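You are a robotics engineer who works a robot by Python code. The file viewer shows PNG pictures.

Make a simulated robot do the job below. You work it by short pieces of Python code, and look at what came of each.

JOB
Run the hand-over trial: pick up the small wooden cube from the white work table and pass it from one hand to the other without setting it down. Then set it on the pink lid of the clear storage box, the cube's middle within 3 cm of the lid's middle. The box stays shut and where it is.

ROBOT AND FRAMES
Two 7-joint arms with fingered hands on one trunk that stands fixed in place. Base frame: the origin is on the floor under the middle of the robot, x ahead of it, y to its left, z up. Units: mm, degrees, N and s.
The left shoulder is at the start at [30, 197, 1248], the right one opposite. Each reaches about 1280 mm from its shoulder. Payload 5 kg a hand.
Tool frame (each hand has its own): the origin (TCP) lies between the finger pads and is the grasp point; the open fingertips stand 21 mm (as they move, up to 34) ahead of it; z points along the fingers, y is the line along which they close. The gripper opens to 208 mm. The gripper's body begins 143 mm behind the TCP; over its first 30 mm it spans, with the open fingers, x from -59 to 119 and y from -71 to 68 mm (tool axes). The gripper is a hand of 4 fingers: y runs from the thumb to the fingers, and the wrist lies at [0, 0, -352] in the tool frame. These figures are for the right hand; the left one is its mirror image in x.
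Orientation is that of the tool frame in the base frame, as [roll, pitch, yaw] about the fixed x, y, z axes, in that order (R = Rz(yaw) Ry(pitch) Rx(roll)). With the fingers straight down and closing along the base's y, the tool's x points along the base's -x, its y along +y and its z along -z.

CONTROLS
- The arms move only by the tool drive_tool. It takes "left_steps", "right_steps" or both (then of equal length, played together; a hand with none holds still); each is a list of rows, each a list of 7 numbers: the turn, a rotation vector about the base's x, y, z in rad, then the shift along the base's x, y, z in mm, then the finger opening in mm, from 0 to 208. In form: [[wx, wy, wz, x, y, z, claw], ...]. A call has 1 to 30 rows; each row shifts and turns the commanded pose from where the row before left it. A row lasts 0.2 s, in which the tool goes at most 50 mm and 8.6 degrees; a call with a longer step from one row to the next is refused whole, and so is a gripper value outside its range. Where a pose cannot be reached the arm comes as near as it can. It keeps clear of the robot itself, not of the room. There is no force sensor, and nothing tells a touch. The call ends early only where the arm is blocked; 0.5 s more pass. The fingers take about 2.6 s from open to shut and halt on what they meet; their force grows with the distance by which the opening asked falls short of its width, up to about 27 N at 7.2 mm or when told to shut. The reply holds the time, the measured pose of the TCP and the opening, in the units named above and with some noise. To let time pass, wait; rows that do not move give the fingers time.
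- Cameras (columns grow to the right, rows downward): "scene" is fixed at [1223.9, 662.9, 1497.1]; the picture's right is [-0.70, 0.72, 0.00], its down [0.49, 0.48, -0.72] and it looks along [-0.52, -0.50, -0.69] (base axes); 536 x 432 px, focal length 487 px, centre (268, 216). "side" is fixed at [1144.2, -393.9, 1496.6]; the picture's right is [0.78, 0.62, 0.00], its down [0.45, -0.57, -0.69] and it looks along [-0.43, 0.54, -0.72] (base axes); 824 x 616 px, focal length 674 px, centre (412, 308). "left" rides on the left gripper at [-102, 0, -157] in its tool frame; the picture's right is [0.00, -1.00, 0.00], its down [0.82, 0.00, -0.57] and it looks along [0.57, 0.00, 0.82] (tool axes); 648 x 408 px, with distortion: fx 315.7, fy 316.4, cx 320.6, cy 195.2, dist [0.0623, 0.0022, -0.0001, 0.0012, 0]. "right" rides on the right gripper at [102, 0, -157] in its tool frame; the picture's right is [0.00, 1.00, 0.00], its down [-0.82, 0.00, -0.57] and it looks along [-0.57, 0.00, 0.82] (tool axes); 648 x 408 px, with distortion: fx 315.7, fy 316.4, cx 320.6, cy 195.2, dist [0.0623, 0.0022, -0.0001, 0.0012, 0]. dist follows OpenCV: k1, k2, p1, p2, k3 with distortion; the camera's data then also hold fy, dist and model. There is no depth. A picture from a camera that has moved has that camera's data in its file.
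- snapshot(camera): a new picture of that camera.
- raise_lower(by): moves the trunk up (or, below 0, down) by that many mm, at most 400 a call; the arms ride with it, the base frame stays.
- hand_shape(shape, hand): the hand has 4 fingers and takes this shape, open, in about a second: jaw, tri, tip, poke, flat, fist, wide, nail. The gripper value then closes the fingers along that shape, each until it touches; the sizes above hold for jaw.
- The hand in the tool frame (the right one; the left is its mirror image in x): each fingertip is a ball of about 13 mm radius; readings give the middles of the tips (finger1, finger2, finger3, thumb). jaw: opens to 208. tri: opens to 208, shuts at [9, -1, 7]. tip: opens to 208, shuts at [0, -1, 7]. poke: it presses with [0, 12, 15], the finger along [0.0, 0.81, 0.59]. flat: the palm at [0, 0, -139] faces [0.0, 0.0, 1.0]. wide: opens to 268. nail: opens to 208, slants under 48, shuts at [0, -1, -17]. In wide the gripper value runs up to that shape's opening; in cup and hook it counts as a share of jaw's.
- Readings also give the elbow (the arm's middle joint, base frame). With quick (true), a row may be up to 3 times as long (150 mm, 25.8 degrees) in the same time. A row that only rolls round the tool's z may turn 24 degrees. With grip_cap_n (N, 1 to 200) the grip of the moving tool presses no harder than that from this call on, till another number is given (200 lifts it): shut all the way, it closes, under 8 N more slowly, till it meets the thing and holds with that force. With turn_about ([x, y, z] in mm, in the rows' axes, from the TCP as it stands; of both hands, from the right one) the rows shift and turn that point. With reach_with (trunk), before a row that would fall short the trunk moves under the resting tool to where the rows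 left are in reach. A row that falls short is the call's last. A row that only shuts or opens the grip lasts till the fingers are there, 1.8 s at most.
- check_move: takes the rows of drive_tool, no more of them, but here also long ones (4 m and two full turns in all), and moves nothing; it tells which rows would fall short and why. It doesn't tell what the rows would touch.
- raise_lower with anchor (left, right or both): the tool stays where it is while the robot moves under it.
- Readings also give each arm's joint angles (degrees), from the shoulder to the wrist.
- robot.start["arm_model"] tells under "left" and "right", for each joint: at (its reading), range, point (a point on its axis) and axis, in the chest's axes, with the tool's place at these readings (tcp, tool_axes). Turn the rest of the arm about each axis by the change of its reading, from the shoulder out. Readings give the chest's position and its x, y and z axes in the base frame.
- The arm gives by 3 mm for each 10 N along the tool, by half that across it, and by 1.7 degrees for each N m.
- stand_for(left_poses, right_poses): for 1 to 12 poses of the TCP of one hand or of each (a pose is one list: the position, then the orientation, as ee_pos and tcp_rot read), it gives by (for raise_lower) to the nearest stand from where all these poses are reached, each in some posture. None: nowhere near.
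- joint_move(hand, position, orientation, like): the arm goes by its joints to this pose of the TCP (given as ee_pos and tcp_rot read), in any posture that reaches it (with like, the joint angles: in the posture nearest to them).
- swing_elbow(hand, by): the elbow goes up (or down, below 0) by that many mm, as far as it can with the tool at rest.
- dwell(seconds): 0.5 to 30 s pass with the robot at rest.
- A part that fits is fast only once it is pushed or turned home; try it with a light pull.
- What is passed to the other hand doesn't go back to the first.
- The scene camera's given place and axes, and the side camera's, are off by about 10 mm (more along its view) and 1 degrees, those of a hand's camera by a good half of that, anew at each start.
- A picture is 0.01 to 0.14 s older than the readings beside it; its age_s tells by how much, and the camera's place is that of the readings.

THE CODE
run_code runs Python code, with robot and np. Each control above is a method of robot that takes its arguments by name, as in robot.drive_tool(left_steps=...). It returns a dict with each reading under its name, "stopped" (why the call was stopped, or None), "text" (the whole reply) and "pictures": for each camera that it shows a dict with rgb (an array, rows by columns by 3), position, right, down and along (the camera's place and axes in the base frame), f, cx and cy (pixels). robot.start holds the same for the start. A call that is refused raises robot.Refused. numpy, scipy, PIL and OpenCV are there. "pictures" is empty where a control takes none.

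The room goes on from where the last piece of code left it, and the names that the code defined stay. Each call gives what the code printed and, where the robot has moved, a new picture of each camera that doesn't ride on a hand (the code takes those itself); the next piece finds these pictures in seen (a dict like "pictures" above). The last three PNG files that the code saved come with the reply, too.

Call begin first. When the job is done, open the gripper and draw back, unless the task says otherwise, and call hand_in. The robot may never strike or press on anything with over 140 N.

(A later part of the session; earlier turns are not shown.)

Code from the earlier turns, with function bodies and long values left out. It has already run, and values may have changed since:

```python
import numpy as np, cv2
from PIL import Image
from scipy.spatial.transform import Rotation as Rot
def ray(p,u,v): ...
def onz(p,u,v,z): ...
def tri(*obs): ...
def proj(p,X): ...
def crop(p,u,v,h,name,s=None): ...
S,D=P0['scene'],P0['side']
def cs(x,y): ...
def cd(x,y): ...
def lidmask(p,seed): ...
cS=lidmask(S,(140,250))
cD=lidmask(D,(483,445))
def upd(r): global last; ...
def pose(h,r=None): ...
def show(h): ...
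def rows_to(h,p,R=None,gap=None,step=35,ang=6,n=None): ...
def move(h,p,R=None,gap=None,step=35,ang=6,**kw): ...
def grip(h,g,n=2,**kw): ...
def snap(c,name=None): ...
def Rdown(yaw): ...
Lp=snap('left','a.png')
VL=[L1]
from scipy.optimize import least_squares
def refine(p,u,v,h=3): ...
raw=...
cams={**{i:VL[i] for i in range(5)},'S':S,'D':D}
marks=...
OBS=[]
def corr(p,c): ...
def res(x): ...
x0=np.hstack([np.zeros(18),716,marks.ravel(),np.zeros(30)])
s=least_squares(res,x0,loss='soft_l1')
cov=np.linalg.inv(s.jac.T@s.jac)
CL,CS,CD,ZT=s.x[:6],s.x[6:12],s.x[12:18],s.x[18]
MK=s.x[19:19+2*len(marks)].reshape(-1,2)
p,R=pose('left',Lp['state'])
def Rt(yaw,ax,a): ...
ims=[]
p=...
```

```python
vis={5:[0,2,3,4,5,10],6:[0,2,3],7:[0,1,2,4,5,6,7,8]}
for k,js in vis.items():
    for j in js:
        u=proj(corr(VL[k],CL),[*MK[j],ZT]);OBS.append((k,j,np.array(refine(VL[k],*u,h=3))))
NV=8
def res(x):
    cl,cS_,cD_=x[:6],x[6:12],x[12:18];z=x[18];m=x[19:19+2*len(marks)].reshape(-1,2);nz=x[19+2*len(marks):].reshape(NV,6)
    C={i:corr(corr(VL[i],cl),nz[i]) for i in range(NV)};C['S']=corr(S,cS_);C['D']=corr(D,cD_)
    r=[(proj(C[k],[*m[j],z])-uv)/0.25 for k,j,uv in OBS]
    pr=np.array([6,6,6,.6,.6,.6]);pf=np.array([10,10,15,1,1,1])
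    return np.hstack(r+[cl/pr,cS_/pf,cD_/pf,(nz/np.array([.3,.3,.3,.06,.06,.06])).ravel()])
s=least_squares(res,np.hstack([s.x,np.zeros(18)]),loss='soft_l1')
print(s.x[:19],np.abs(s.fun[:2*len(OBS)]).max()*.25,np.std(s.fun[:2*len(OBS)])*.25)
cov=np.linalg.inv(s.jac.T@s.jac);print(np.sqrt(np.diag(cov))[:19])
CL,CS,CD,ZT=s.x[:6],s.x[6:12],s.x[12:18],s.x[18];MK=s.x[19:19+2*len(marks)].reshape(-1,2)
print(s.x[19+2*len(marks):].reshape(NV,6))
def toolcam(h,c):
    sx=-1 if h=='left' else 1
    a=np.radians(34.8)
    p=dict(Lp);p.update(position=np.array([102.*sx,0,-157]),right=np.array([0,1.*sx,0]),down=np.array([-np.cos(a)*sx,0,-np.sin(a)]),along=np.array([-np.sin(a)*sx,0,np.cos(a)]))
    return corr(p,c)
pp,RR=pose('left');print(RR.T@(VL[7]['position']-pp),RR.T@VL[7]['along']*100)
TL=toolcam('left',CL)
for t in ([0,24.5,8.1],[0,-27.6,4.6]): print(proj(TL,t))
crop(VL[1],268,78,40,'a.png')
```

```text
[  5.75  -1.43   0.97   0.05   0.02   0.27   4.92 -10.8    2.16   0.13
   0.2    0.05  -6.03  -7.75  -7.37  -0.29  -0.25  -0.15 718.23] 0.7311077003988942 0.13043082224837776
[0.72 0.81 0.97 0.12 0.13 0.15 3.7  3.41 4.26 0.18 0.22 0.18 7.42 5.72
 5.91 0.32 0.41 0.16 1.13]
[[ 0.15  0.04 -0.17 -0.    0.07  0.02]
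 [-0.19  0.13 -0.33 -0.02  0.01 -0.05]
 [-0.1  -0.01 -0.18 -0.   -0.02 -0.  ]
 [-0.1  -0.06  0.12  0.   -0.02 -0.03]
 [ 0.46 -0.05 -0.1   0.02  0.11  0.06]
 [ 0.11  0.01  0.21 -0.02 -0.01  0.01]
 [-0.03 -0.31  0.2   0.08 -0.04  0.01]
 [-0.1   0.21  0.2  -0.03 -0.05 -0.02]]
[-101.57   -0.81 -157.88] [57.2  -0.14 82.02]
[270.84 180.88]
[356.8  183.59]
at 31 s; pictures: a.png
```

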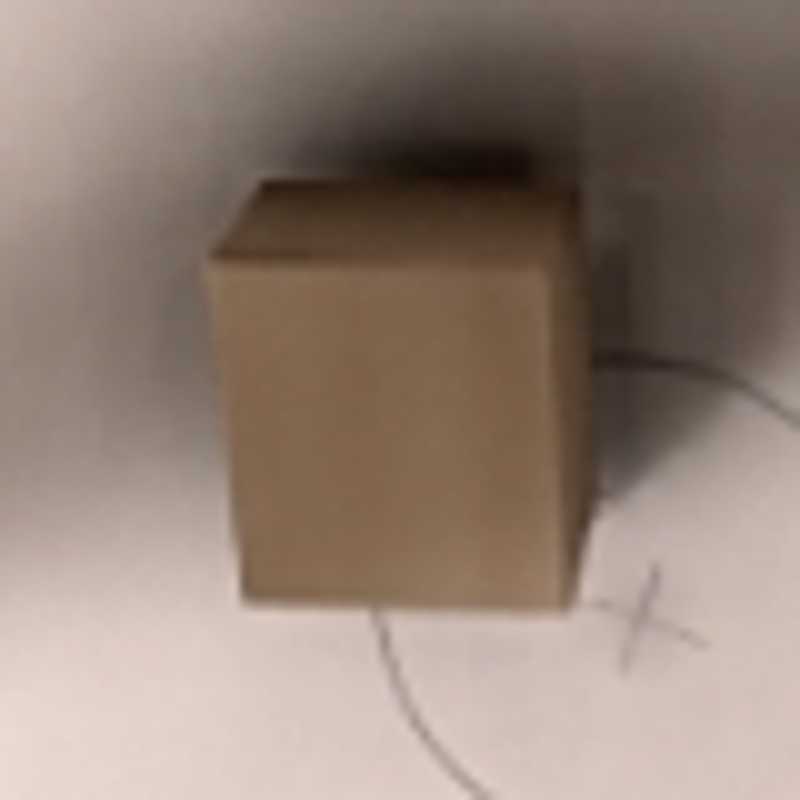

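```python
def cubepts(c,R,a):
    return {s:np.array(c)+R@(np.array(s)*a/2) for s in [(i,j,k) for i in(-1,1) for j in(-1,1) for k in(-1,1)]}
ob={(1,1,1):(208,262),(1,-1,1):(548,266),(-1,-1,1):(570,612),(-1,1,1):(245,603),(1,1,-1):(265,182),(1,-1,-1):(582,186)}
C1=corr(VL[1],CL)
def rc(x):
    Q=cubepts([x[0],x[1],ZT+x[3]/2],Rot.from_euler('z',x[2],degrees=True).as_matrix(),x[3])
    return np.hstack([proj(C1,Q[k])-(np.array([228,38])+np.array(v)/10-.5) for k,v in ob.items()])
f=least_squares(rc,[850,395,-23,24]);print(f.x,f.fun);CUBE=f.x
def drawcube(p,c,R,a,h=40,sc=8):
    Q=cubepts(c,R,a);u,v=np.round(proj(p,c)).astype(int)
    im=np.array(Image.fromarray(p['rgb']).crop((u-h,v-h,u+h,v+h)).resize((2*h*sc,2*h*sc),Image.BICUBIC))
    for s1 in Q:
        for s2 in Q:
            if s1<s2 and sum(x!=y for x,y in zip(s1,s2))==1:
                A,B=[tuple(np.round((proj(p,Q[s_])+.5-[u-h,v-h])*sc).astype(int).tolist()) for s_ in(s1,s2)]
                cv2.line(im,A,B,(0,255,0),1)
    return im
c=[CUBE[0],CUBE[1],ZT+CUBE[3]/2];Rc=Rot.from_euler('z',CUBE[2],degrees=True).as_matrix()
Image.fromarray(np.hstack([drawcube(corr(VL[i],CL),c,Rc,CUBE[3],30,6) for i in(2,3,5,6)])).save('a.png')
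def eul(R): return [float(a) for a in Rot.from_matrix(R).as_euler('xyz',degrees=True)]
def Ryz(y,z):
    y=np.array(y,float);z=np.array(z,float);z/=np.linalg.norm(z);y-=z*(y@z);y/=np.linalg.norm(y);return np.column_stack([np.cross(y,z),y,z])
for H in ([700,150,1050],[750,100,1050],[650,50,1100]):
  for nm,h,Rr in (('L thumb up','left',Ryz([0,0,-1],[0,-1,0])),('L fingers far','left',Ryz([1,0,0],[0,-1,0])),('L thumb far','left',Ryz([-1,0,0],[0,-1,0])),('R fingers far','right',Ryz([1,0,0],[0,1,0])),('R fingers up','right',Ryz([0,0,1],[0,1,0]))):
    r=robot.check_move(**{h+'_steps':rows_to(h,H,Rr,n=12)})
    print(H,nm,r['text'][:400])
```

```text
[845.2  395.91 -23.51  24.45] [-0.12 -0.38  0.29 -0.02 -0.02 -0.13  0.24  0.18 -0.17  0.04 -0.23  0.34]
[700, 150, 1050] L thumb up every row is in reach
left fingertips at the last pose, as now bent (base frame): [[737.0, 169.0, 887.0], [700.0, 142.0, 1003.0], [663.0, 170.0, 887.0], [700.0, 143.0, 1102.0]]
[700, 150, 1050] L fingers far every row is in reach
left fingertips at the last pose, as now bent (base frame): [[864.0, 169.0, 1088.0], [748.0, 142.0, 1051.0], [864.0, 170.0, 1014.0], [649.0, 143.0, 1051.0]]
[700, 150, 1050] L thumb far every row is in reach
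left fingertips at the last pose, as now bent (base frame): [[536.0, 169.0, 1014.0], [652.0, 142.0, 1051.0], [536.0, 170.0, 1088.0], [751.0, 143.0, 1051.0]]
[700, 150, 1050] R fingers far every row is in reach
right fingertips at the last pose, as now bent (base frame): [[815.0, 159.0, 1090.0], [815.0, 159.0, 1053.0], [814.0, 158.0, 1016.0], [580.0, 156.0, 1053.0]]
[700, 150, 1050] R fingers up every row is in reach
right fingertips at the last pose, as now bent (base frame): [[662.0, 159.0, 1169.0], [699.0, 159.0, 1169.0], [736.0, 158.0, 1169.0], [698.0, 156.0, 934.0]]
[750, 100, 1050] L thumb up every row is in reach
left fingertips at the last pose, as now bent (base frame): [[786.0, 119.0, 887.0], [749.0, 91.0, 1003.0], [712.0, 120.0, 887.0], [749.0, 93.0, 1102.0]]
[750, 100, 1050] L fingers far every row is in reach
left fingertips at the last pose, as now bent (base frame): [[913.0, 119.0, 1088.0], [797.0, 91.0, 1051.0], [913.0, 120.0, 1014.0], [698.0, 93.0, 1051.0]]
[750, 100, 1050] L thumb far every row is in reach
left fingertips at the last pose, as now bent (base frame): [[585.0, 119.0, 1014.0], [701.0, 91.0, 1051.0], [585.0, 120.0, 1088.0], [800.0, 93.0, 1051.0]]
[750, 100, 1050] R fingers far every row is in reach
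right fingertips at the last pose, as now bent (base frame): [[865.0, 108.0, 1090.0], [865.0, 108.0, 1053.0], [865.0, 108.0, 1016.0], [630.0, 106.0, 1053.0]]
[750, 100, 1050] R fingers up every row is in reach
right fingertips at the last pose, as now bent (base frame): [[712.0, 108.0, 1169.0], [749.0, 108.0, 1169.0], [786.0, 108.0, 1169.0], [749.0, 106.0, 934.0]]
[650, 50, 1100] L thumb up every row is in reach
left fingertips at the last pose, as now bent (base frame): [[687.0, 70.0, 936.0], [650.0, 42.0, 1052.0], [613.0, 71.0, 936.0], [650.0, 44.0, 1151.0]]
[650, 50, 1100] L fingers far every row is in reach
left fingertips at the last pose, as now bent (base frame): [[814.0, 70.0, 1137.0], [698.0, 42.0, 1100.0], [814.0, 71.0, 1063.0], [599.0, 44.0, 1100.0]]
[650, 50, 1100] L thumb far every row is in reach
left fingertips at the last pose, as now bent (base frame): [[486.0, 69.0, 1063.0], [602.0, 42.0, 1100.0], [486.0, 71.0, 1137.0], [701.0, 44.0, 1100.0]]
[650, 50, 1100] R fingers far every row is in reach
right fingertips at the last pose, as now bent (base frame): [[764.0, 58.0, 1140.0], [764.0, 58.0, 1103.0], [764.0, 58.0, 1066.0], [529.0, 55.0, 1104.0]]
[650, 50, 1100] R fingers up every row is in reach
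right fingertips at the last pose, as now bent (base frame): [[611.0, 58.0, 1220.0], [648.0, 58.0, 1220.0], [685.0, 58.0, 1220.0], [648.0, 55.0, 985.0]]
at 31 s; pictures: scene, side, a.png
```

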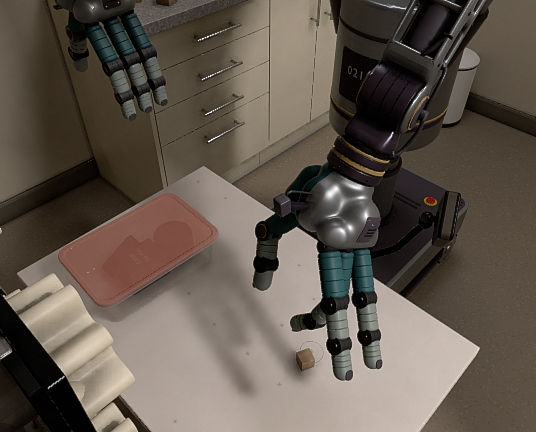

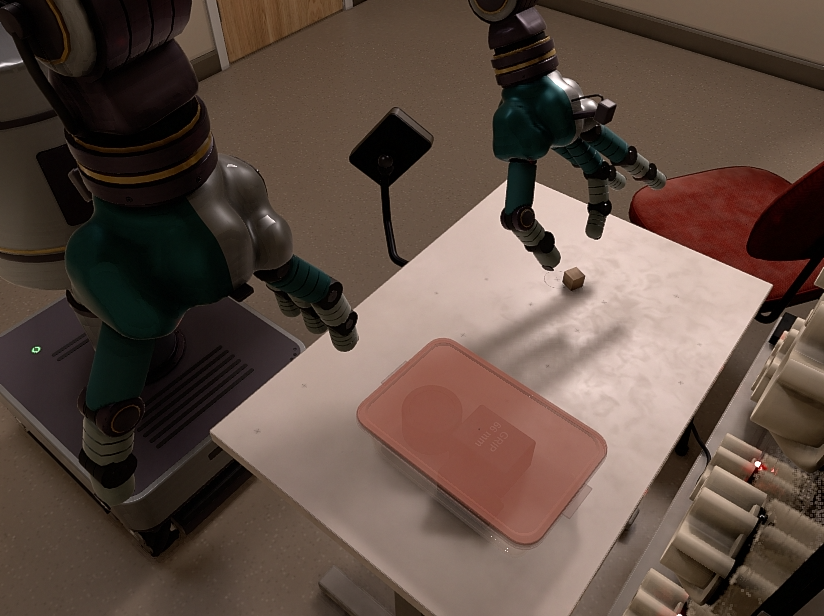

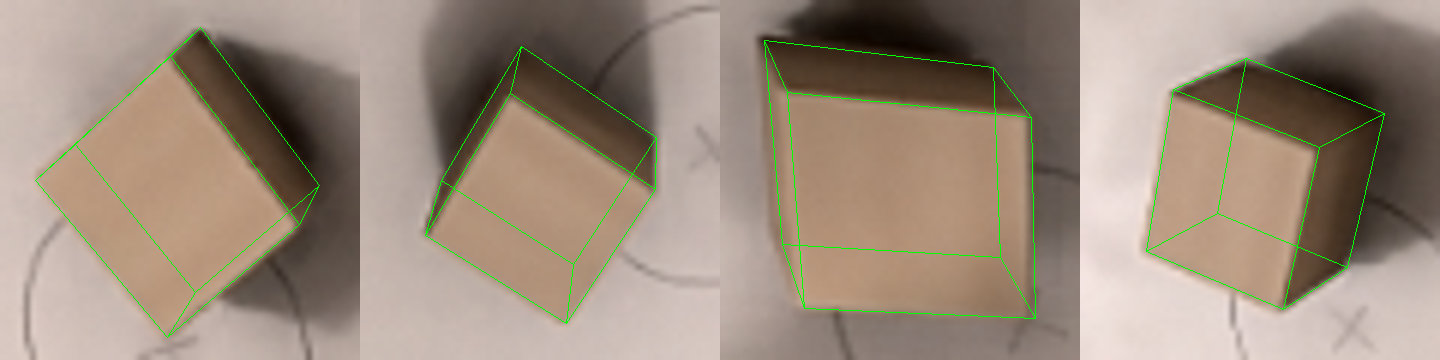

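```python
move('left',[800,580,940],Rdown(-23.5));show('left')
upd(robot.hand_shape(shape='tip',hand='right'))
VR=[]
for pos,Rr in (([760,180,900],Rdown(0)),([800,130,900],Rdown(45)),([860,20,930],Rdown(0))):
    move('right',pos,Rr,gap=70);upd(robot.dwell(seconds=0.8));show('right')
    VR.append(snap('right'))
ims=[]
for p in VR:
    im=p['rgb'].copy()
    for j,m in enumerate(MK):
        u=proj(p,[*m,ZT])
        if abs(u).max()<2000:
            u=tuple(int(round(a)) for a in u);cv2.circle(im,u,3,(0,255,0),1);cv2.putText(im,str(j),(u[0]+8,u[1]-8),0,.4,(0,0,255))
    ims.append(im)
Image.fromarray(np.vstack(ims)).save('a.png')
```

```text
left [800.2, 579.6, 939.1] [-179.5, 0.1, 156.5] gap 70.4 
  tips [[-37.1, 164.6, -18.9], [-0.3, 48.1, 8.6], [36.8, 163.7, -19.4], [-0.1, -51.1, 6.0]] 
  q [22.5, 51.8, -3.6, 54.7, -16.5, 66.0, 47.6] elbow [402.4, 434.7, 1441.8]
right [757.1, 178.9, 903.9] [179.9, 0.0, 179.9] gap 71.1 
  tips [[37.2, 164.1, -19.8], [0.9, 48.2, 7.7], [-37.1, 165.5, -19.3], [0.0, -50.5, 5.4]] 
  q [-29.7, 66.0, -6.4, 67.5, -14.4, 56.1, -54.3] elbow [427.2, -42.7, 1469.9]
right [801.6, 131.4, 899.3] [179.7, 0.2, -134.8] gap 71.1 
  tips [[37.2, 164.1, -19.8], [0.9, 48.2, 7.7], [-37.1, 165.5, -19.3], [0.0, -50.5, 5.4]] 
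  q [-20.1, 67.2, 3.4, 62.5, -24.9, 60.2, -99.2] elbow [458.6, -99.4, 1438.2]
right [861.9, 19.8, 929.7] [180.0, -0.1, 179.9] gap 71.1 
  tips [[37.2, 164.1, -19.8], [0.9, 48.2, 7.7], [-37.1, 165.5, -19.3], [0.0, -50.5, 5.4]] 
  q [-17.7, 65.7, -6.7, 55.8, -14.8, 64.3, -68.2] elbow [462.4, -127.6, 1439.0]
at 44 s; pictures: scene, side, a.png
```

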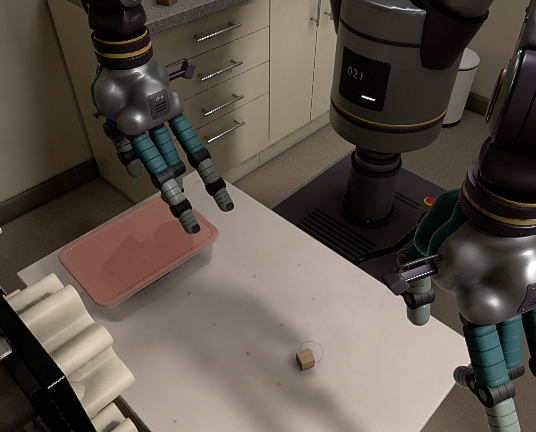

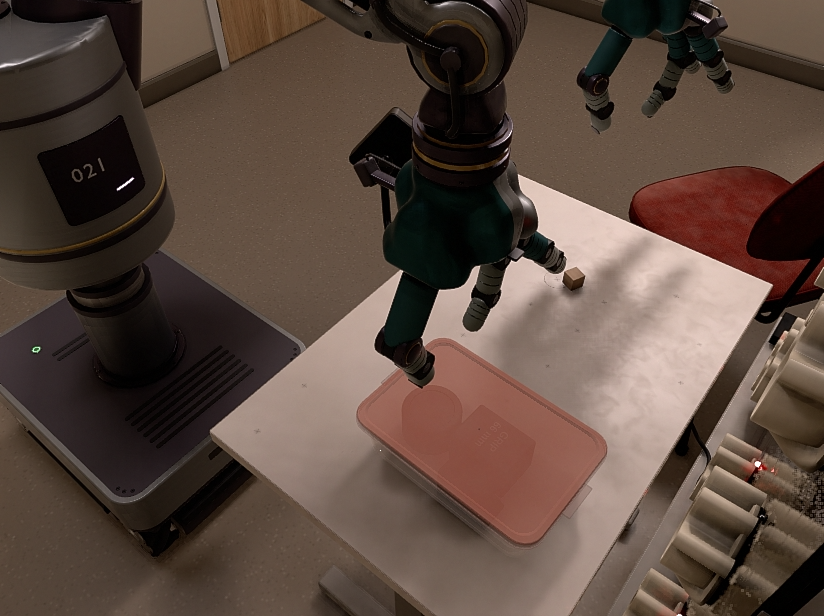

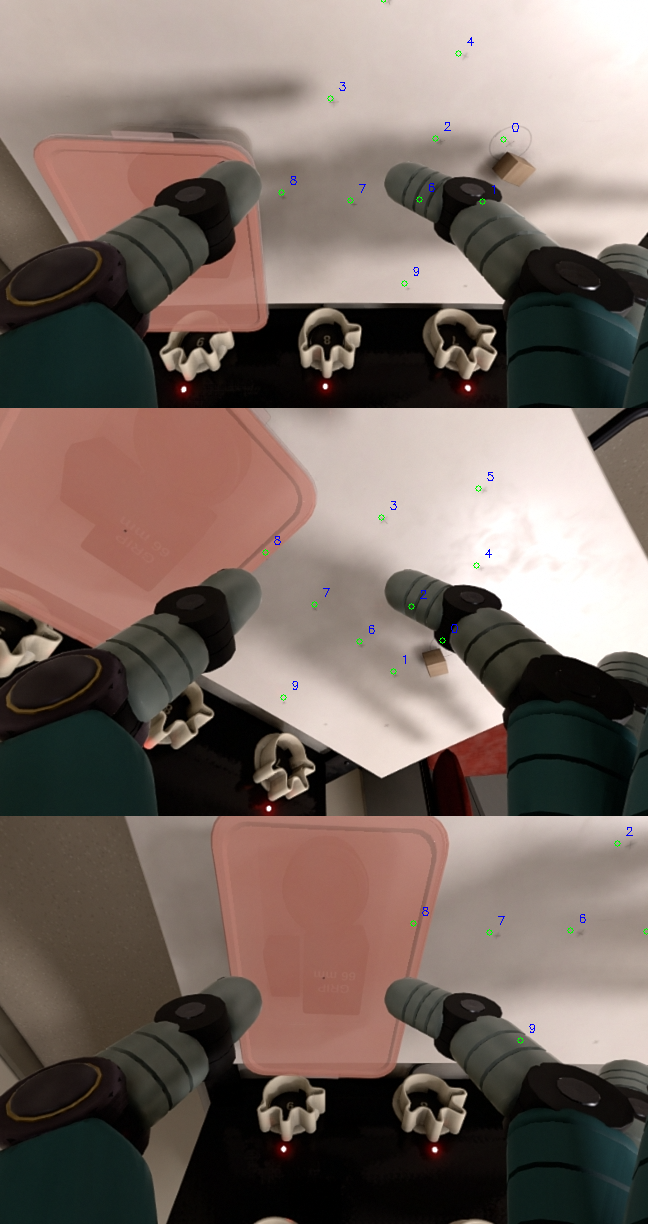

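```python
rawR={0:{0:(509,143),2:(441,141),3:(334,102),4:(464,56),7:(354,204),8:(284,196),9:(408,288)},
1:{3:(384,112),4:(482,160),5:(484,82),6:(362,237),7:(317,200),9:(284,294),1:(395,267)},
2:{2:(628,29),6:(579,117),7:(496,119)}}
OR=[(k,j,np.array(refine(VR[k],*q,h=2))) for k,d in rawR.items() for j,q in d.items()]
def resR(x):
    nz=x[6:].reshape(3,6);C=[corr(corr(VR[i],x[:6]),nz[i]) for i in range(3)]
    return np.hstack([(proj(C[k],[*MK[j],ZT])-uv)/.35 for k,j,uv in OR]+[x[:6]/np.array([6,6,6,.6,.6,.6]),(nz/np.array([.3,.3,.3,.06,.06,.06])).ravel()])
sr=least_squares(resR,np.zeros(24),loss='soft_l1');CR=sr.x[:6];print(CR,sr.fun[:2*len(OR)]*.35)
print(np.sqrt(np.diag(np.linalg.inv(sr.jac.T@sr.jac)))[:6])
TR=toolcam('right',CR)
for t in ([0.3,48,8],[0,-50.8,5.4]): print(proj(TR,t))
Sc,Dc=corr(S,CS),corr(D,CD)
o=[(corr(VR[1],CR),*refine(VR[1],125,123,2)),(corr(VR[2],CR),*refine(VR[2],323,162,2)),(Dc,*refine(D,479,429,2))]
print(o[0][1:],o[1][1:],o[2][1:]);print(tri(*o),tri(*o[:2]))
for z in (790,794,798,802):
    for p,c in((Sc,cS),(Dc,cD)):
        Q=np.array([onz(p,u,v,z)[:2] for u,v in c],np.float32)
        print(z,np.round(np.hstack(cv2.minAreaRect(Q)),1))
Image.fromarray(VR[2]['rgb'][100:260,200:460]).resize((1040,640),Image.BICUBIC).save('a.png')
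```

```text
[-3.22 -5.55  7.77  0.03  0.02  0.07] [ 0.49  0.13 -0.01  0.02 -0.05 -0.14 -0.04 -0.11 -0.23  0.12 -0.25 -0.12
  0.08  0.07  0.36  0.1  -0.17  0.1  -0.03  0.13  0.05 -0.04  0.17 -0.07
  0.12 -0.09  0.04  0.03 -0.05 -0.03  0.   -0.11 -0.24 -0.01]
[1.13 0.97 0.53 0.12 0.16 0.09]
[408.04 186.51]
[238.5  189.64]
(np.float64(124.9157159999013), np.float64(122.41757988929749)) (np.float64(323.26183578372), np.float64(161.79616725444794)) (np.float64(478.8020572513342), np.float64(428.8906141743064))
(array([912.79,  16.92, 799.42]), [0.9, 1.3, 0.5]) (array([907.85,  17.7 , 807.34]), [0.7, 0.7])
790 [908.6   9.8 187.8 278.1  87.2]
790 [909.4  20.5 188.9 280.   87.4]
794 [910.3  13.4 186.8 276.6  87.2]
794 [910.7  18.2 187.9 278.4  87.4]
798 [912.1  17.1 185.7 275.   87.2]
798 [912.   15.8 186.8 276.9  87.4]
802 [913.8  20.7 184.7 273.4  87.2]
802 [913.2  13.5 185.8 275.3  87.4]
at 44 s; pictures: a.png
```

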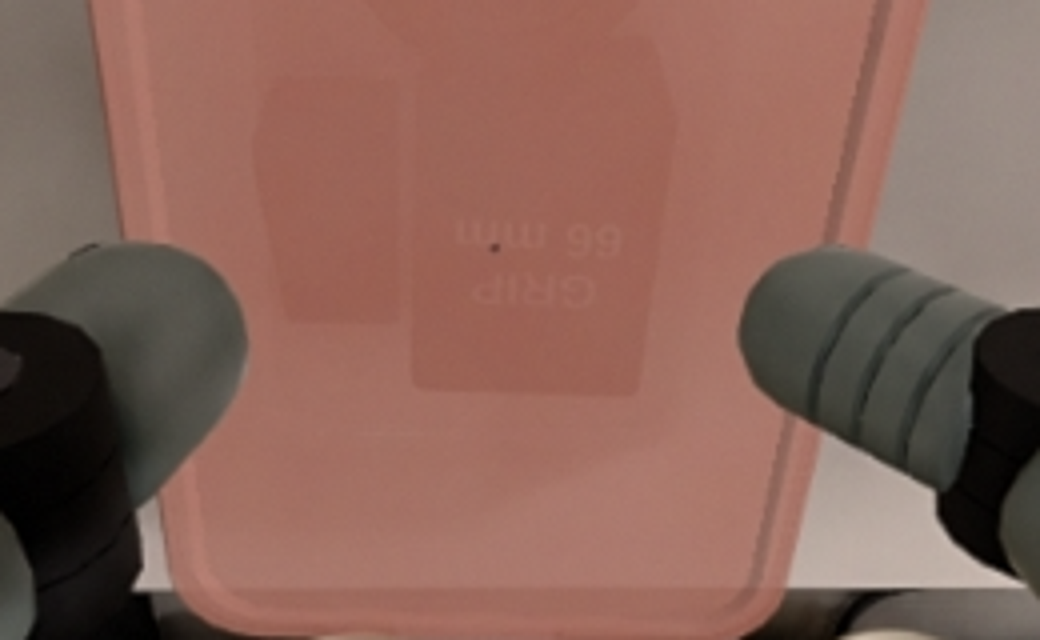

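```python
for pos,Rr in (([880,-70,900],Rdown(0)),([880,110,900],Rdown(0)),([790,20,900],Rdown(0))):
    move('right',pos,Rr);upd(robot.dwell(seconds=0.8));show('right')
    VR.append(snap('right'))
ims=[];o2=[]
for p in VR[3:]:
    im=p['rgb'].copy();pc=corr(p,CR)
    u=proj(pc,[912.5,17,799]);uv=refine(p,*u,4);print(u,uv);o2.append((pc,*uv))
    cv2.circle(im,tuple(int(round(a)) for a in u),8,(0,255,0),1);ims.append(im)
Image.fromarray(np.vstack(ims)).save('a.png')
move('right',[760,-200,1000],Rdown(0));show('right')
```

```text
right [878.4, -69.5, 897.6] [-179.7, 0.0, -179.9] gap 71.1 
  tips [[37.2, 164.1, -19.8], [0.9, 48.2, 7.7], [-37.1, 165.5, -19.3], [0.0, -50.5, 5.4]] 
  q [-11.3, 65.5, -6.8, 56.4, -15.8, 61.9, -73.9] elbow [475.2, -173.9, 1426.3]
right [880.0, 109.2, 900.7] [-179.8, 0.1, 179.9] gap 71.1 
  tips [[37.0, 164.0, -20.3], [0.9, 48.2, 7.7], [-36.0, 164.0, -20.0], [0.0, -50.5, 5.4]] 
  q [-20.6, 77.2, -5.1, 38.9, -14.9, 71.0, -65.0] elbow [477.9, -66.8, 1363.0]
right [789.5, 20.3, 901.5] [179.8, -0.2, 180.0] gap 71.1 
  tips [[37.0, 164.0, -20.3], [0.9, 48.2, 7.7], [-36.0, 164.0, -20.0], [0.0, -50.5, 5.4]] 
  q [-19.7, 59.0, -7.8, 74.8, -15.6, 52.7, -64.5] elbow [440.0, -136.6, 1492.7]
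[426.27 162.08] (np.float64(428.6545738875866), np.float64(160.8715672045946))
[222.54 158.98] (np.float64(220.7333783507347), np.float64(163.0063335527666))
[322.19 233.77] (np.float64(323.314143627882), np.float64(235.00545808300376))
right [760.9, -199.1, 1000.8] [-180.0, 0.3, -179.8] gap 71.1 
  tips [[37.0, 164.0, -20.3], [0.9, 48.2, 7.7], [-36.0, 164.0, -20.0], [0.0, -50.5, 5.4]] 
  q [-8.0, 40.8, -8.0, 86.3, -18.1, 54.7, -77.7] elbow [373.2, -270.2, 1576.5]
at 54 s; pictures: scene, side, a.png
```

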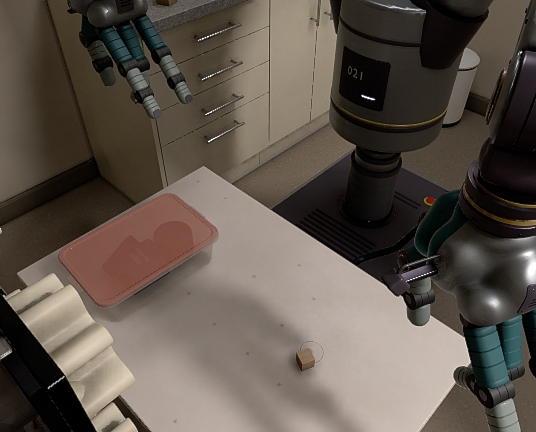

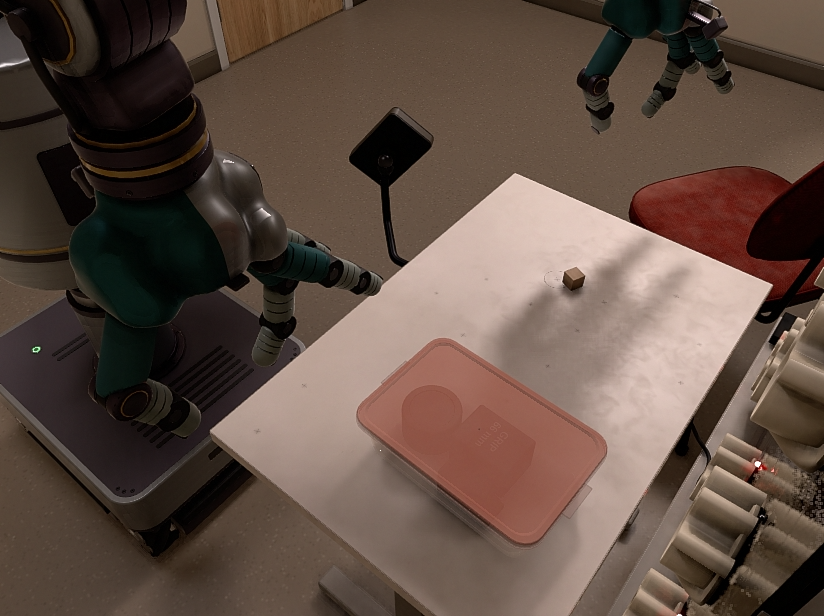

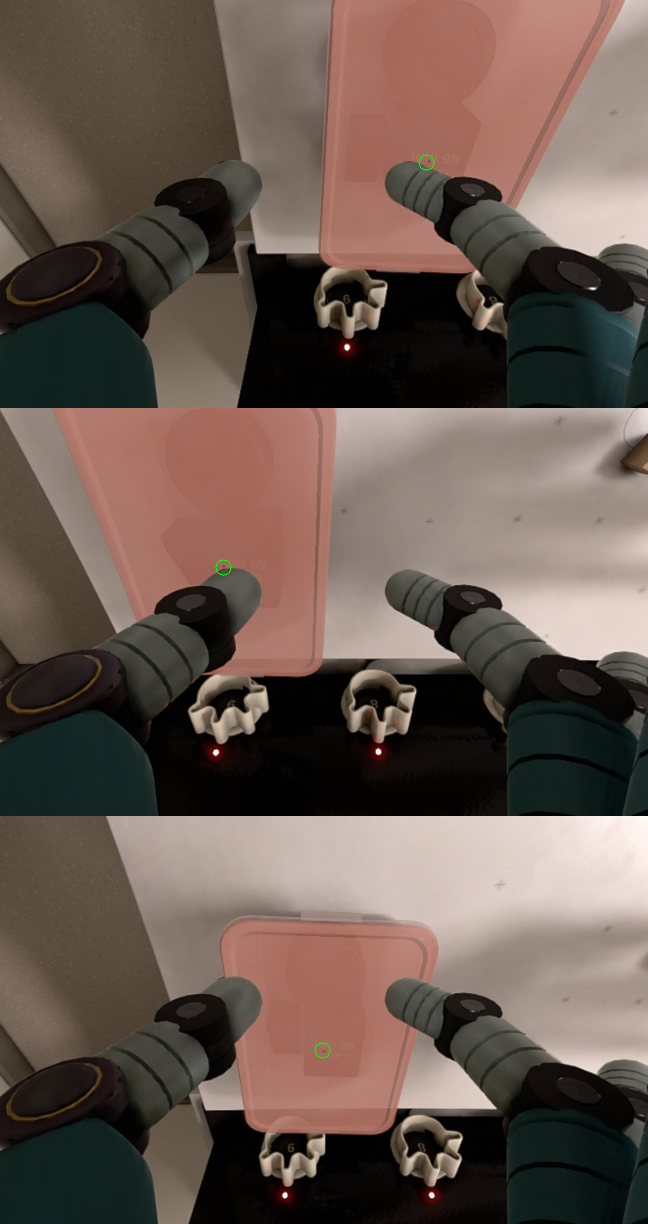

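```python
def darkmin(p,u,v,h=2):
    g=p['rgb'][...,0].astype(float);u,v=int(round(u)),int(round(v))
    w=g[v-h:v+h+1,u-h:u+h+1];w=np.clip(np.median(w)-w-3,0,None);yy,xx=np.mgrid[v-h:v+h+1,u-h:u+h+1]
    return (w*xx).sum()/w.sum(),(w*yy).sum()/w.sum()
a=darkmin(VR[4],223,157.5,2);print(a)
o3=[o2[0],(o2[1][0],*a),o2[2]]
print(tri(*o3),tri(*(o3+o)))
Image.fromarray(np.hstack([VR[3]['rgb'][145:175,410:440],VR[4]['rgb'][145:175,208:238]])).resize((900,450),Image.NEAREST).save('b.png')
RL=Rdown(-23.5);yl=RL[:,1]
pick=np.array([CUBE[0],CUBE[1],0])+1.5*yl
move('left',pick+[0,0,850],RL,gap=50)
move('left',pick+[0,0,780],RL,step=20);upd(robot.dwell(seconds=.6));show('left');print(pick)
L=snap('left');
Image.fromarray(drawcube(corr(L,CL),[CUBE[0],CUBE[1],ZT+12.2],Rc,CUBE[3],100,4)).save('a.png')
```

```text
(np.float64(223.5159574468085), np.float64(158.3404255319149))
(array([910.8 ,  18.33, 801.42]), [0.8, 0.5, 0.9]) (array([912.29,  17.66, 799.59]), [1.6, 0.8, 1.2, 1.6, 0.6, 1.2])
left [846.7, 396.8, 779.1] [179.9, 0.0, 156.5] gap 49.7 
  tips [[-37.0, 164.5, -19.8], [-0.3, 37.3, 7.9], [36.9, 164.0, -20.2], [0.0, -40.9, 5.0]] 
  q [12.9, 64.2, -5.4, 59.3, -18.3, 52.5, 62.1] elbow [465.7, 354.9, 1371.6]
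[845.8  397.29   0.  ]
at 58 s; pictures: scene, side, b.png, a.png
```

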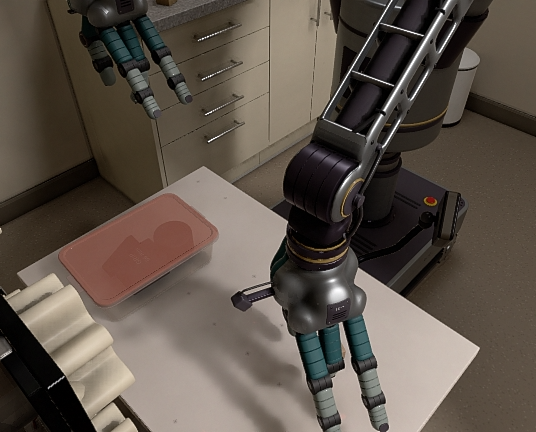

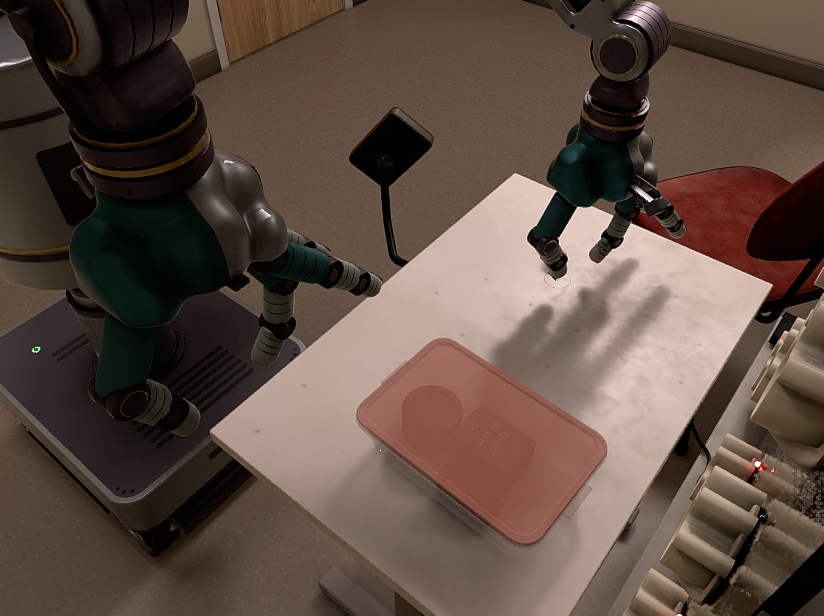

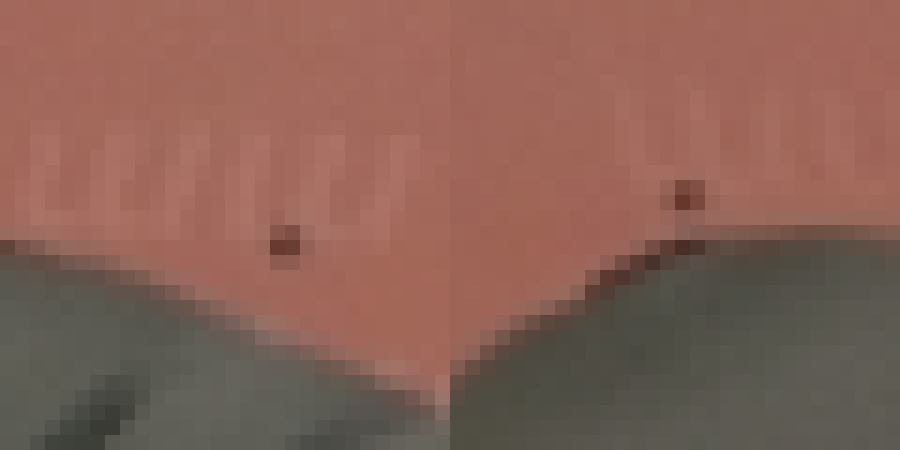

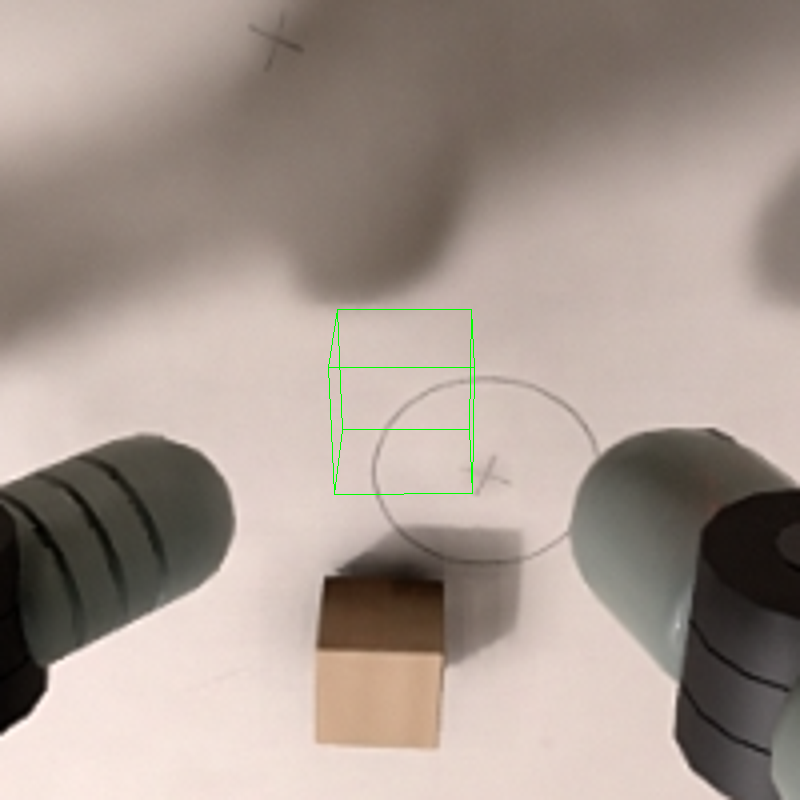

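```python
LID=np.array([912,17.5,800.])
Lc=corr(L,CL);u0,v0=np.round(proj(Lc,[CUBE[0],CUBE[1],ZT+12.2])).astype(int)-100
ob={(1,1,1):(316,649),(1,-1,1):(444,653),(-1,-1,1):(439,747),(-1,1,1):(316,743),(1,1,-1):(324,576),(1,-1,-1):(444,580)}
def rc(x):
    Q=cubepts([x[0],x[1],ZT+x[3]/2],Rot.from_euler('z',x[2],degrees=True).as_matrix(),x[3])
    return np.hstack([proj(Lc,Q[k])-(np.array([u0,v0])+np.array(v)/4-.5) for k,v in ob.items()])
f=least_squares(rc,[800,420,-23,24]);print(f.x,f.fun);CUBE0=CUBE;CUBE=f.x
upd(robot.dwell(seconds=2));L2=snap('left','b.png')
Rc=Rot.from_euler('z',CUBE[2],degrees=True).as_matrix()
Image.fromarray(drawcube(corr(L2,CL),[CUBE[0],CUBE[1],ZT+12.2],Rc,CUBE[3],50,8)).save('a.png')
```

```text
[792.75 424.75 -26.07  24.75] [ 0.02 -0.2  -0.03 -0.12 -0.24  0.24  0.27  0.29  0.24 -0.12 -0.27 -0.07]
at 60 s; pictures: scene, side, b.png, a.png
```

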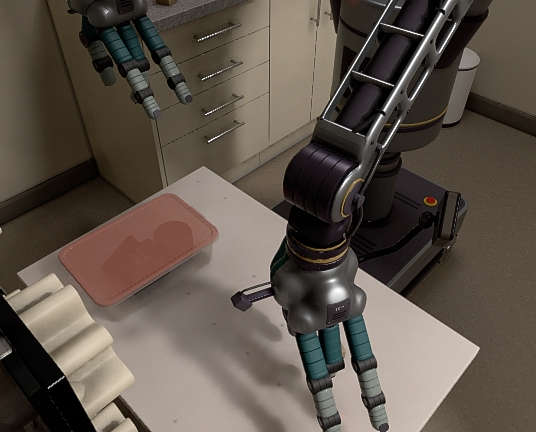

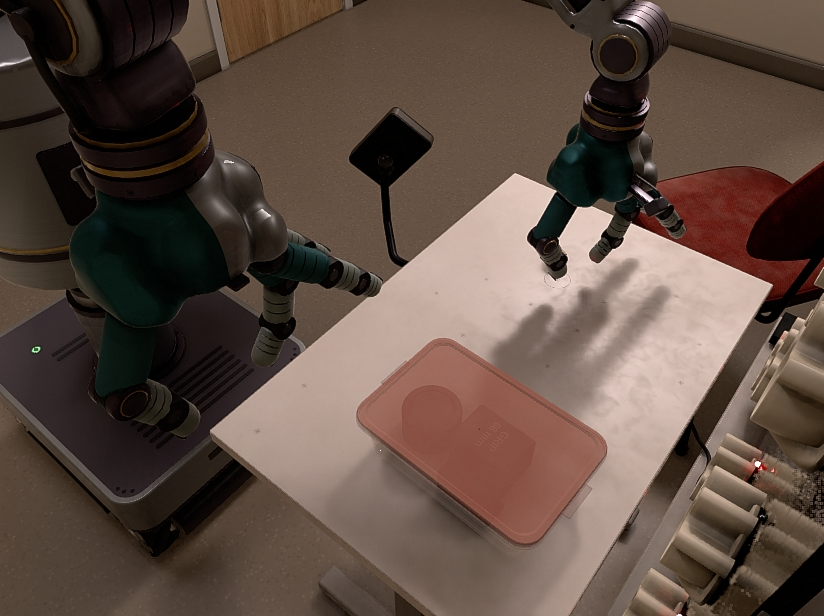

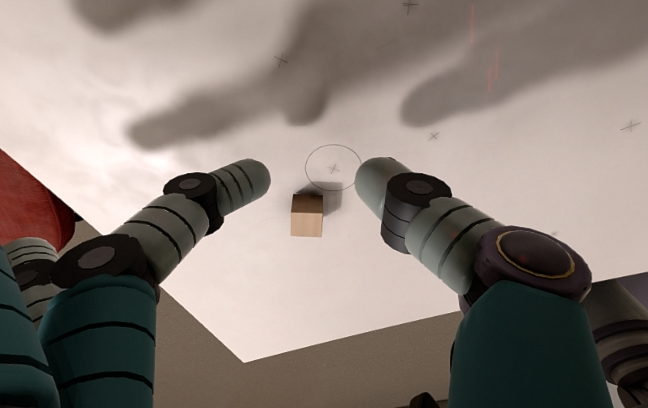

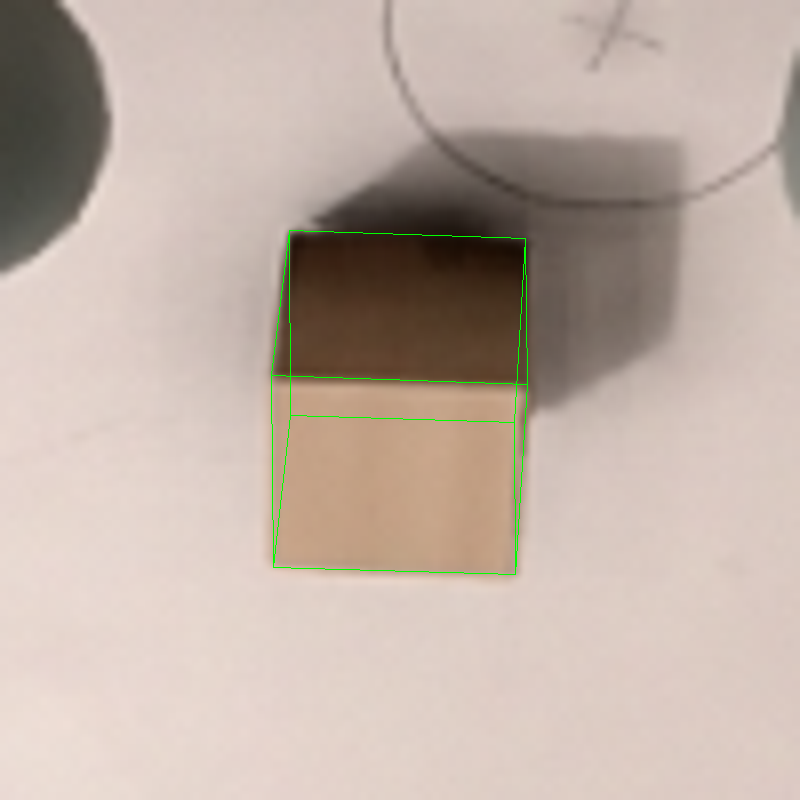

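```python
RL=Rdown(-26);yl=RL[:,1]
pick=np.array([CUBE[0],CUBE[1],0])+1.5*yl
move('left',pick+[0,0,785],RL,step=15);upd(robot.dwell(seconds=.5));show('left')
La=snap('left')
cc=[CUBE[0],CUBE[1],ZT+12.3]
move('left',pick+[0,0,768],RL,step=8);upd(robot.dwell(seconds=.5));show('left');print(pick)
Lb=snap('left')
Image.fromarray(np.hstack([drawcube(corr(q,CL),cc,Rc,CUBE[3],80,4) for q in(La,Lb)])).save('a.png')
```

```text
left [793.6, 425.7, 785.5] [-179.7, 0.2, 154.2] gap 49.7 
  tips [[-37.0, 164.5, -19.8], [-0.3, 37.3, 7.9], [36.1, 163.5, -19.4], [0.0, -40.9, 5.0]] 
  q [16.2, 57.6, -4.2, 71.1, -20.9, 46.7, 59.7] elbow [440.5, 387.3, 1415.5]
left [792.7, 426.7, 767.8] [179.9, -0.2, 153.7] gap 49.7 
  tips [[-37.0, 164.5, -19.8], [-0.3, 37.3, 7.9], [36.1, 163.5, -19.4], [0.0, -40.9, 5.0]] 
  q [16.0, 59.0, -4.8, 70.6, -21.3, 45.9, 59.8] elbow [444.6, 383.2, 1404.3]
[793.41 426.09   0.  ]
at 64 s; pictures: scene, side, a.png
```

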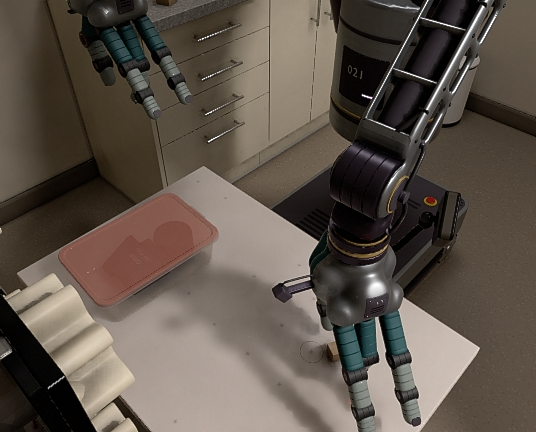

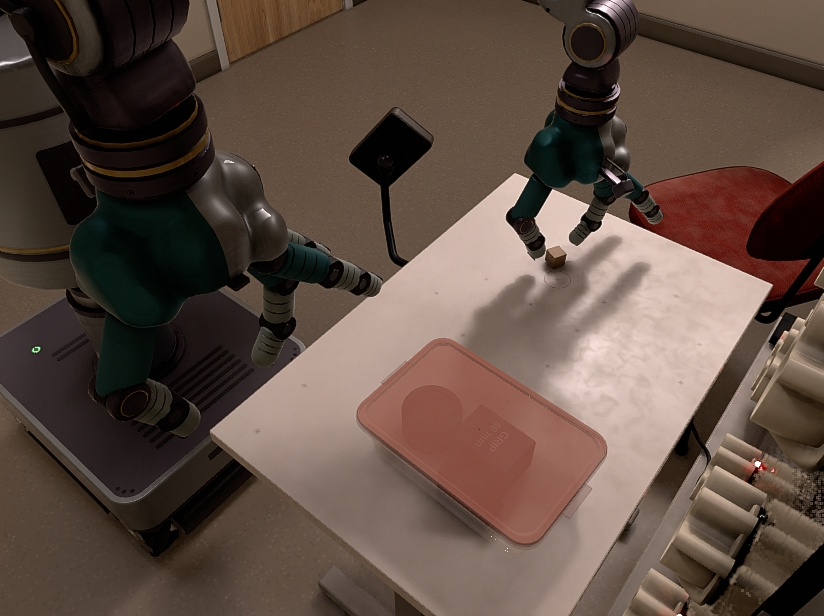

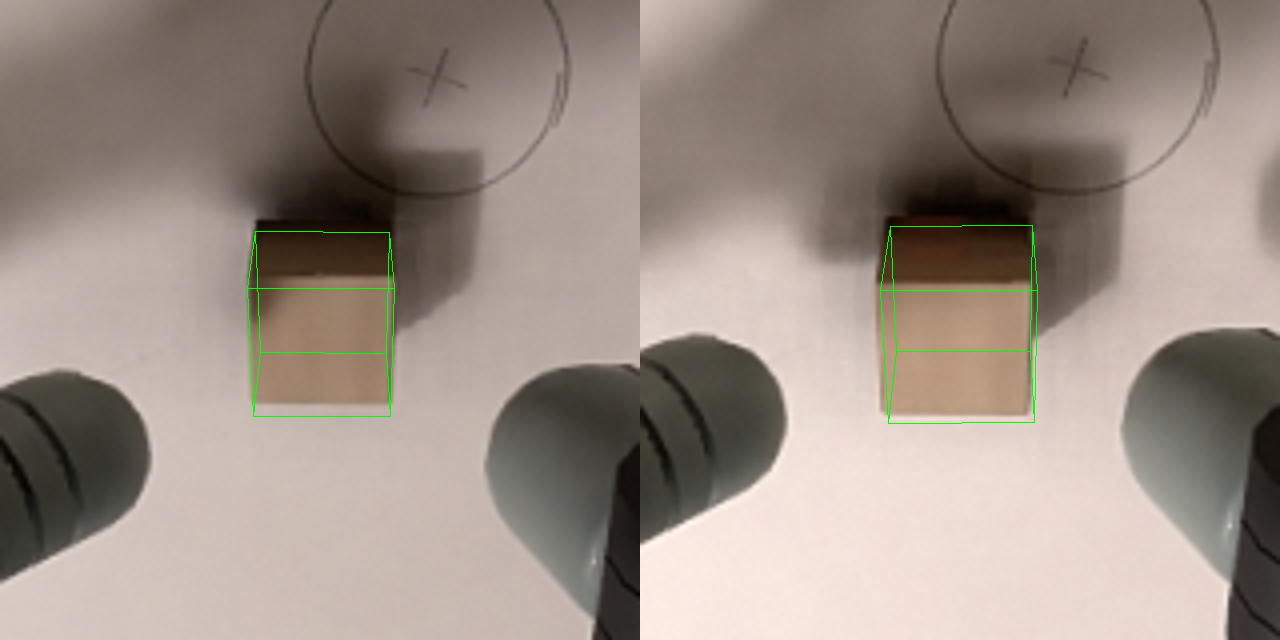

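```python
pick=pick-1.4*RL[:,0]+0.3*yl
move('left',pick+[0,0,750],RL,step=6);
move('left',pick+[0,0,742],RL,step=4);upd(robot.dwell(seconds=.5));show('left');print(pick)
Lb=snap('left');cc=np.array(cc)-1.6*RL[:,0]
Image.fromarray(drawcube(corr(Lb,CL),cc,Rc,CUBE[3],100,4)).save('a.png')
crop(snap('side'),556,250,50,'b.png')
```

```text
left [795.3, 424.8, 742.3] [-180.0, 0.3, 153.6] gap 49.7 
  tips [[-37.0, 164.5, -19.8], [-0.3, 37.3, 7.9], [36.1, 163.5, -19.4], [0.2, -39.6, 5.8]] 
  q [16.7, 61.3, -4.7, 69.3, -21.0, 44.5, 59.3] elbow [450.8, 383.8, 1385.6]
[794.8  425.75   0.  ]
at 67 s; pictures: scene, side, a.png, b.png
```

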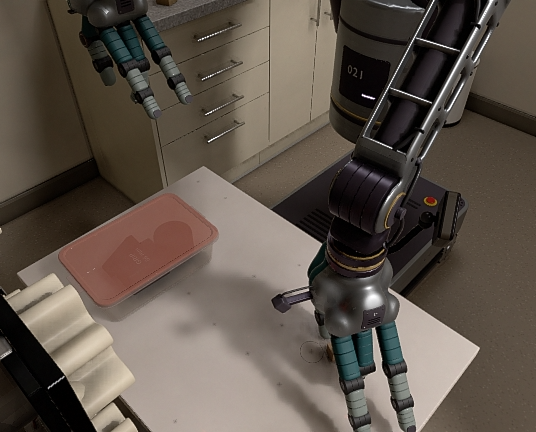

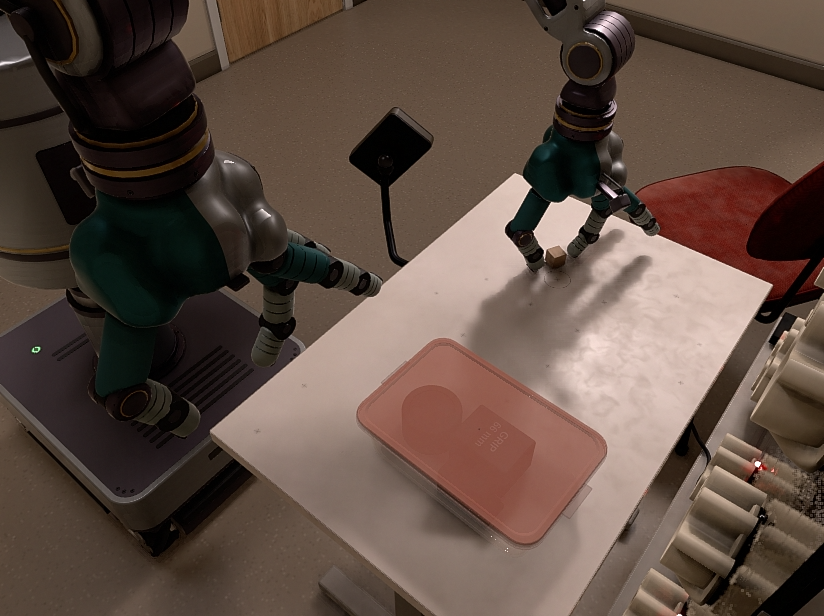

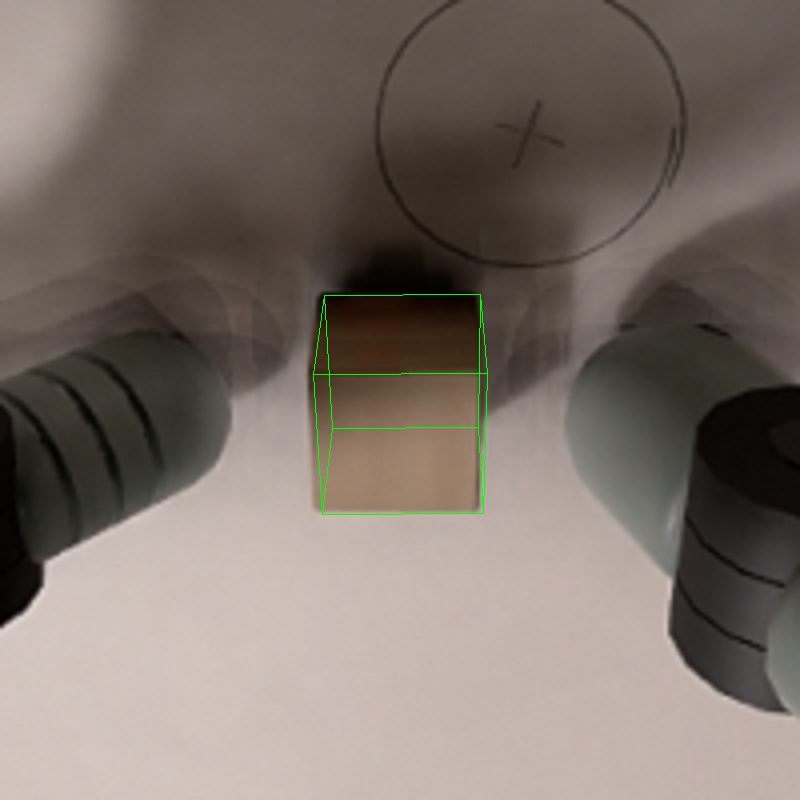

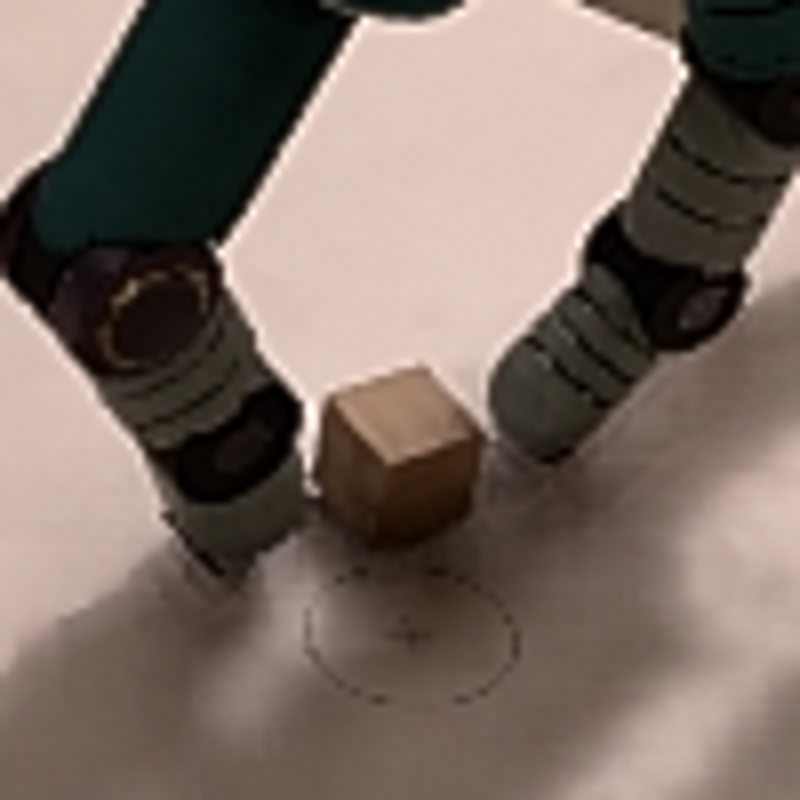

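```python
upd(robot.drive_tool(left_steps=[[0,0,0,0,0,-0.8,50]]))
grip('left',34,2);show('left')
r=grip('left',0,3,grip_cap_n=7);upd(robot.dwell(seconds=.6));show('left');print(r['text'][-600:])
Lg=snap('left')
Image.fromarray(drawcube(corr(Lg,CL),cc,Rc,CUBE[3],50,8)).save('a.png')
crop(snap('side'),556,250,50,'b.png')
```

```text
left [795.0, 425.2, 741.9] [-179.9, 0.3, 153.6] gap 33.0 
  tips [[-36.8, 157.3, -14.0], [-0.2, 19.9, 4.7], [36.1, 159.5, -15.7], [0.0, -28.3, 3.3]] 
  q [16.8, 61.4, -4.7, 69.2, -21.0, 44.5, 59.2] elbow [449.4, 383.9, 1384.8]
left [793.9, 425.0, 742.5] [-180.0, 0.3, 153.6] gap 29.1 
  tips [[-36.9, 123.6, 6.2], [0.7, 20.8, 6.0], [37.6, 135.5, 2.1], [0.8, -29.2, 4.6]] 
  q [16.7, 61.3, -4.8, 69.4, -21.0, 44.4, 59.3] elbow [454.7, 385.3, 1387.1]
69.3, -21.0, 44.4, 59.3]
left_elbow: [454.7, 385.3, 1387.1]
right_ee_pos: [760.6, -199.8, 999.8]
right_tcp_rot: [-179.9, 0.3, -179.8]
right_finger_gap: 71.1
right_shape: tip
right_fingertips: [[37.0, 164.0, -20.3], [0.9, 48.2, 7.7], [-36.0, 164.0, -20.0], [0.0, -50.5, 5.4]]
right_joint angles: [-8.1, 41.0, -8.1, 86.3, -18.3, 54.5, -77.4]
right_elbow: [376.5, -270.4, 1579.7]
left joints allow a turn about the tool's z of: [250.0, -150.0]
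trunk travel left (down, up): [-100.0, 390.0]
chest position: [5.0, -0.1, 1248.6]
chest axes: [[1.0, 0.0, -0.0047], [0.0, 1.0, -0.0007], [0.0047, 0.0007, 1.0]]
at 70 s; pictures: scene, side, a.png, b.png
```

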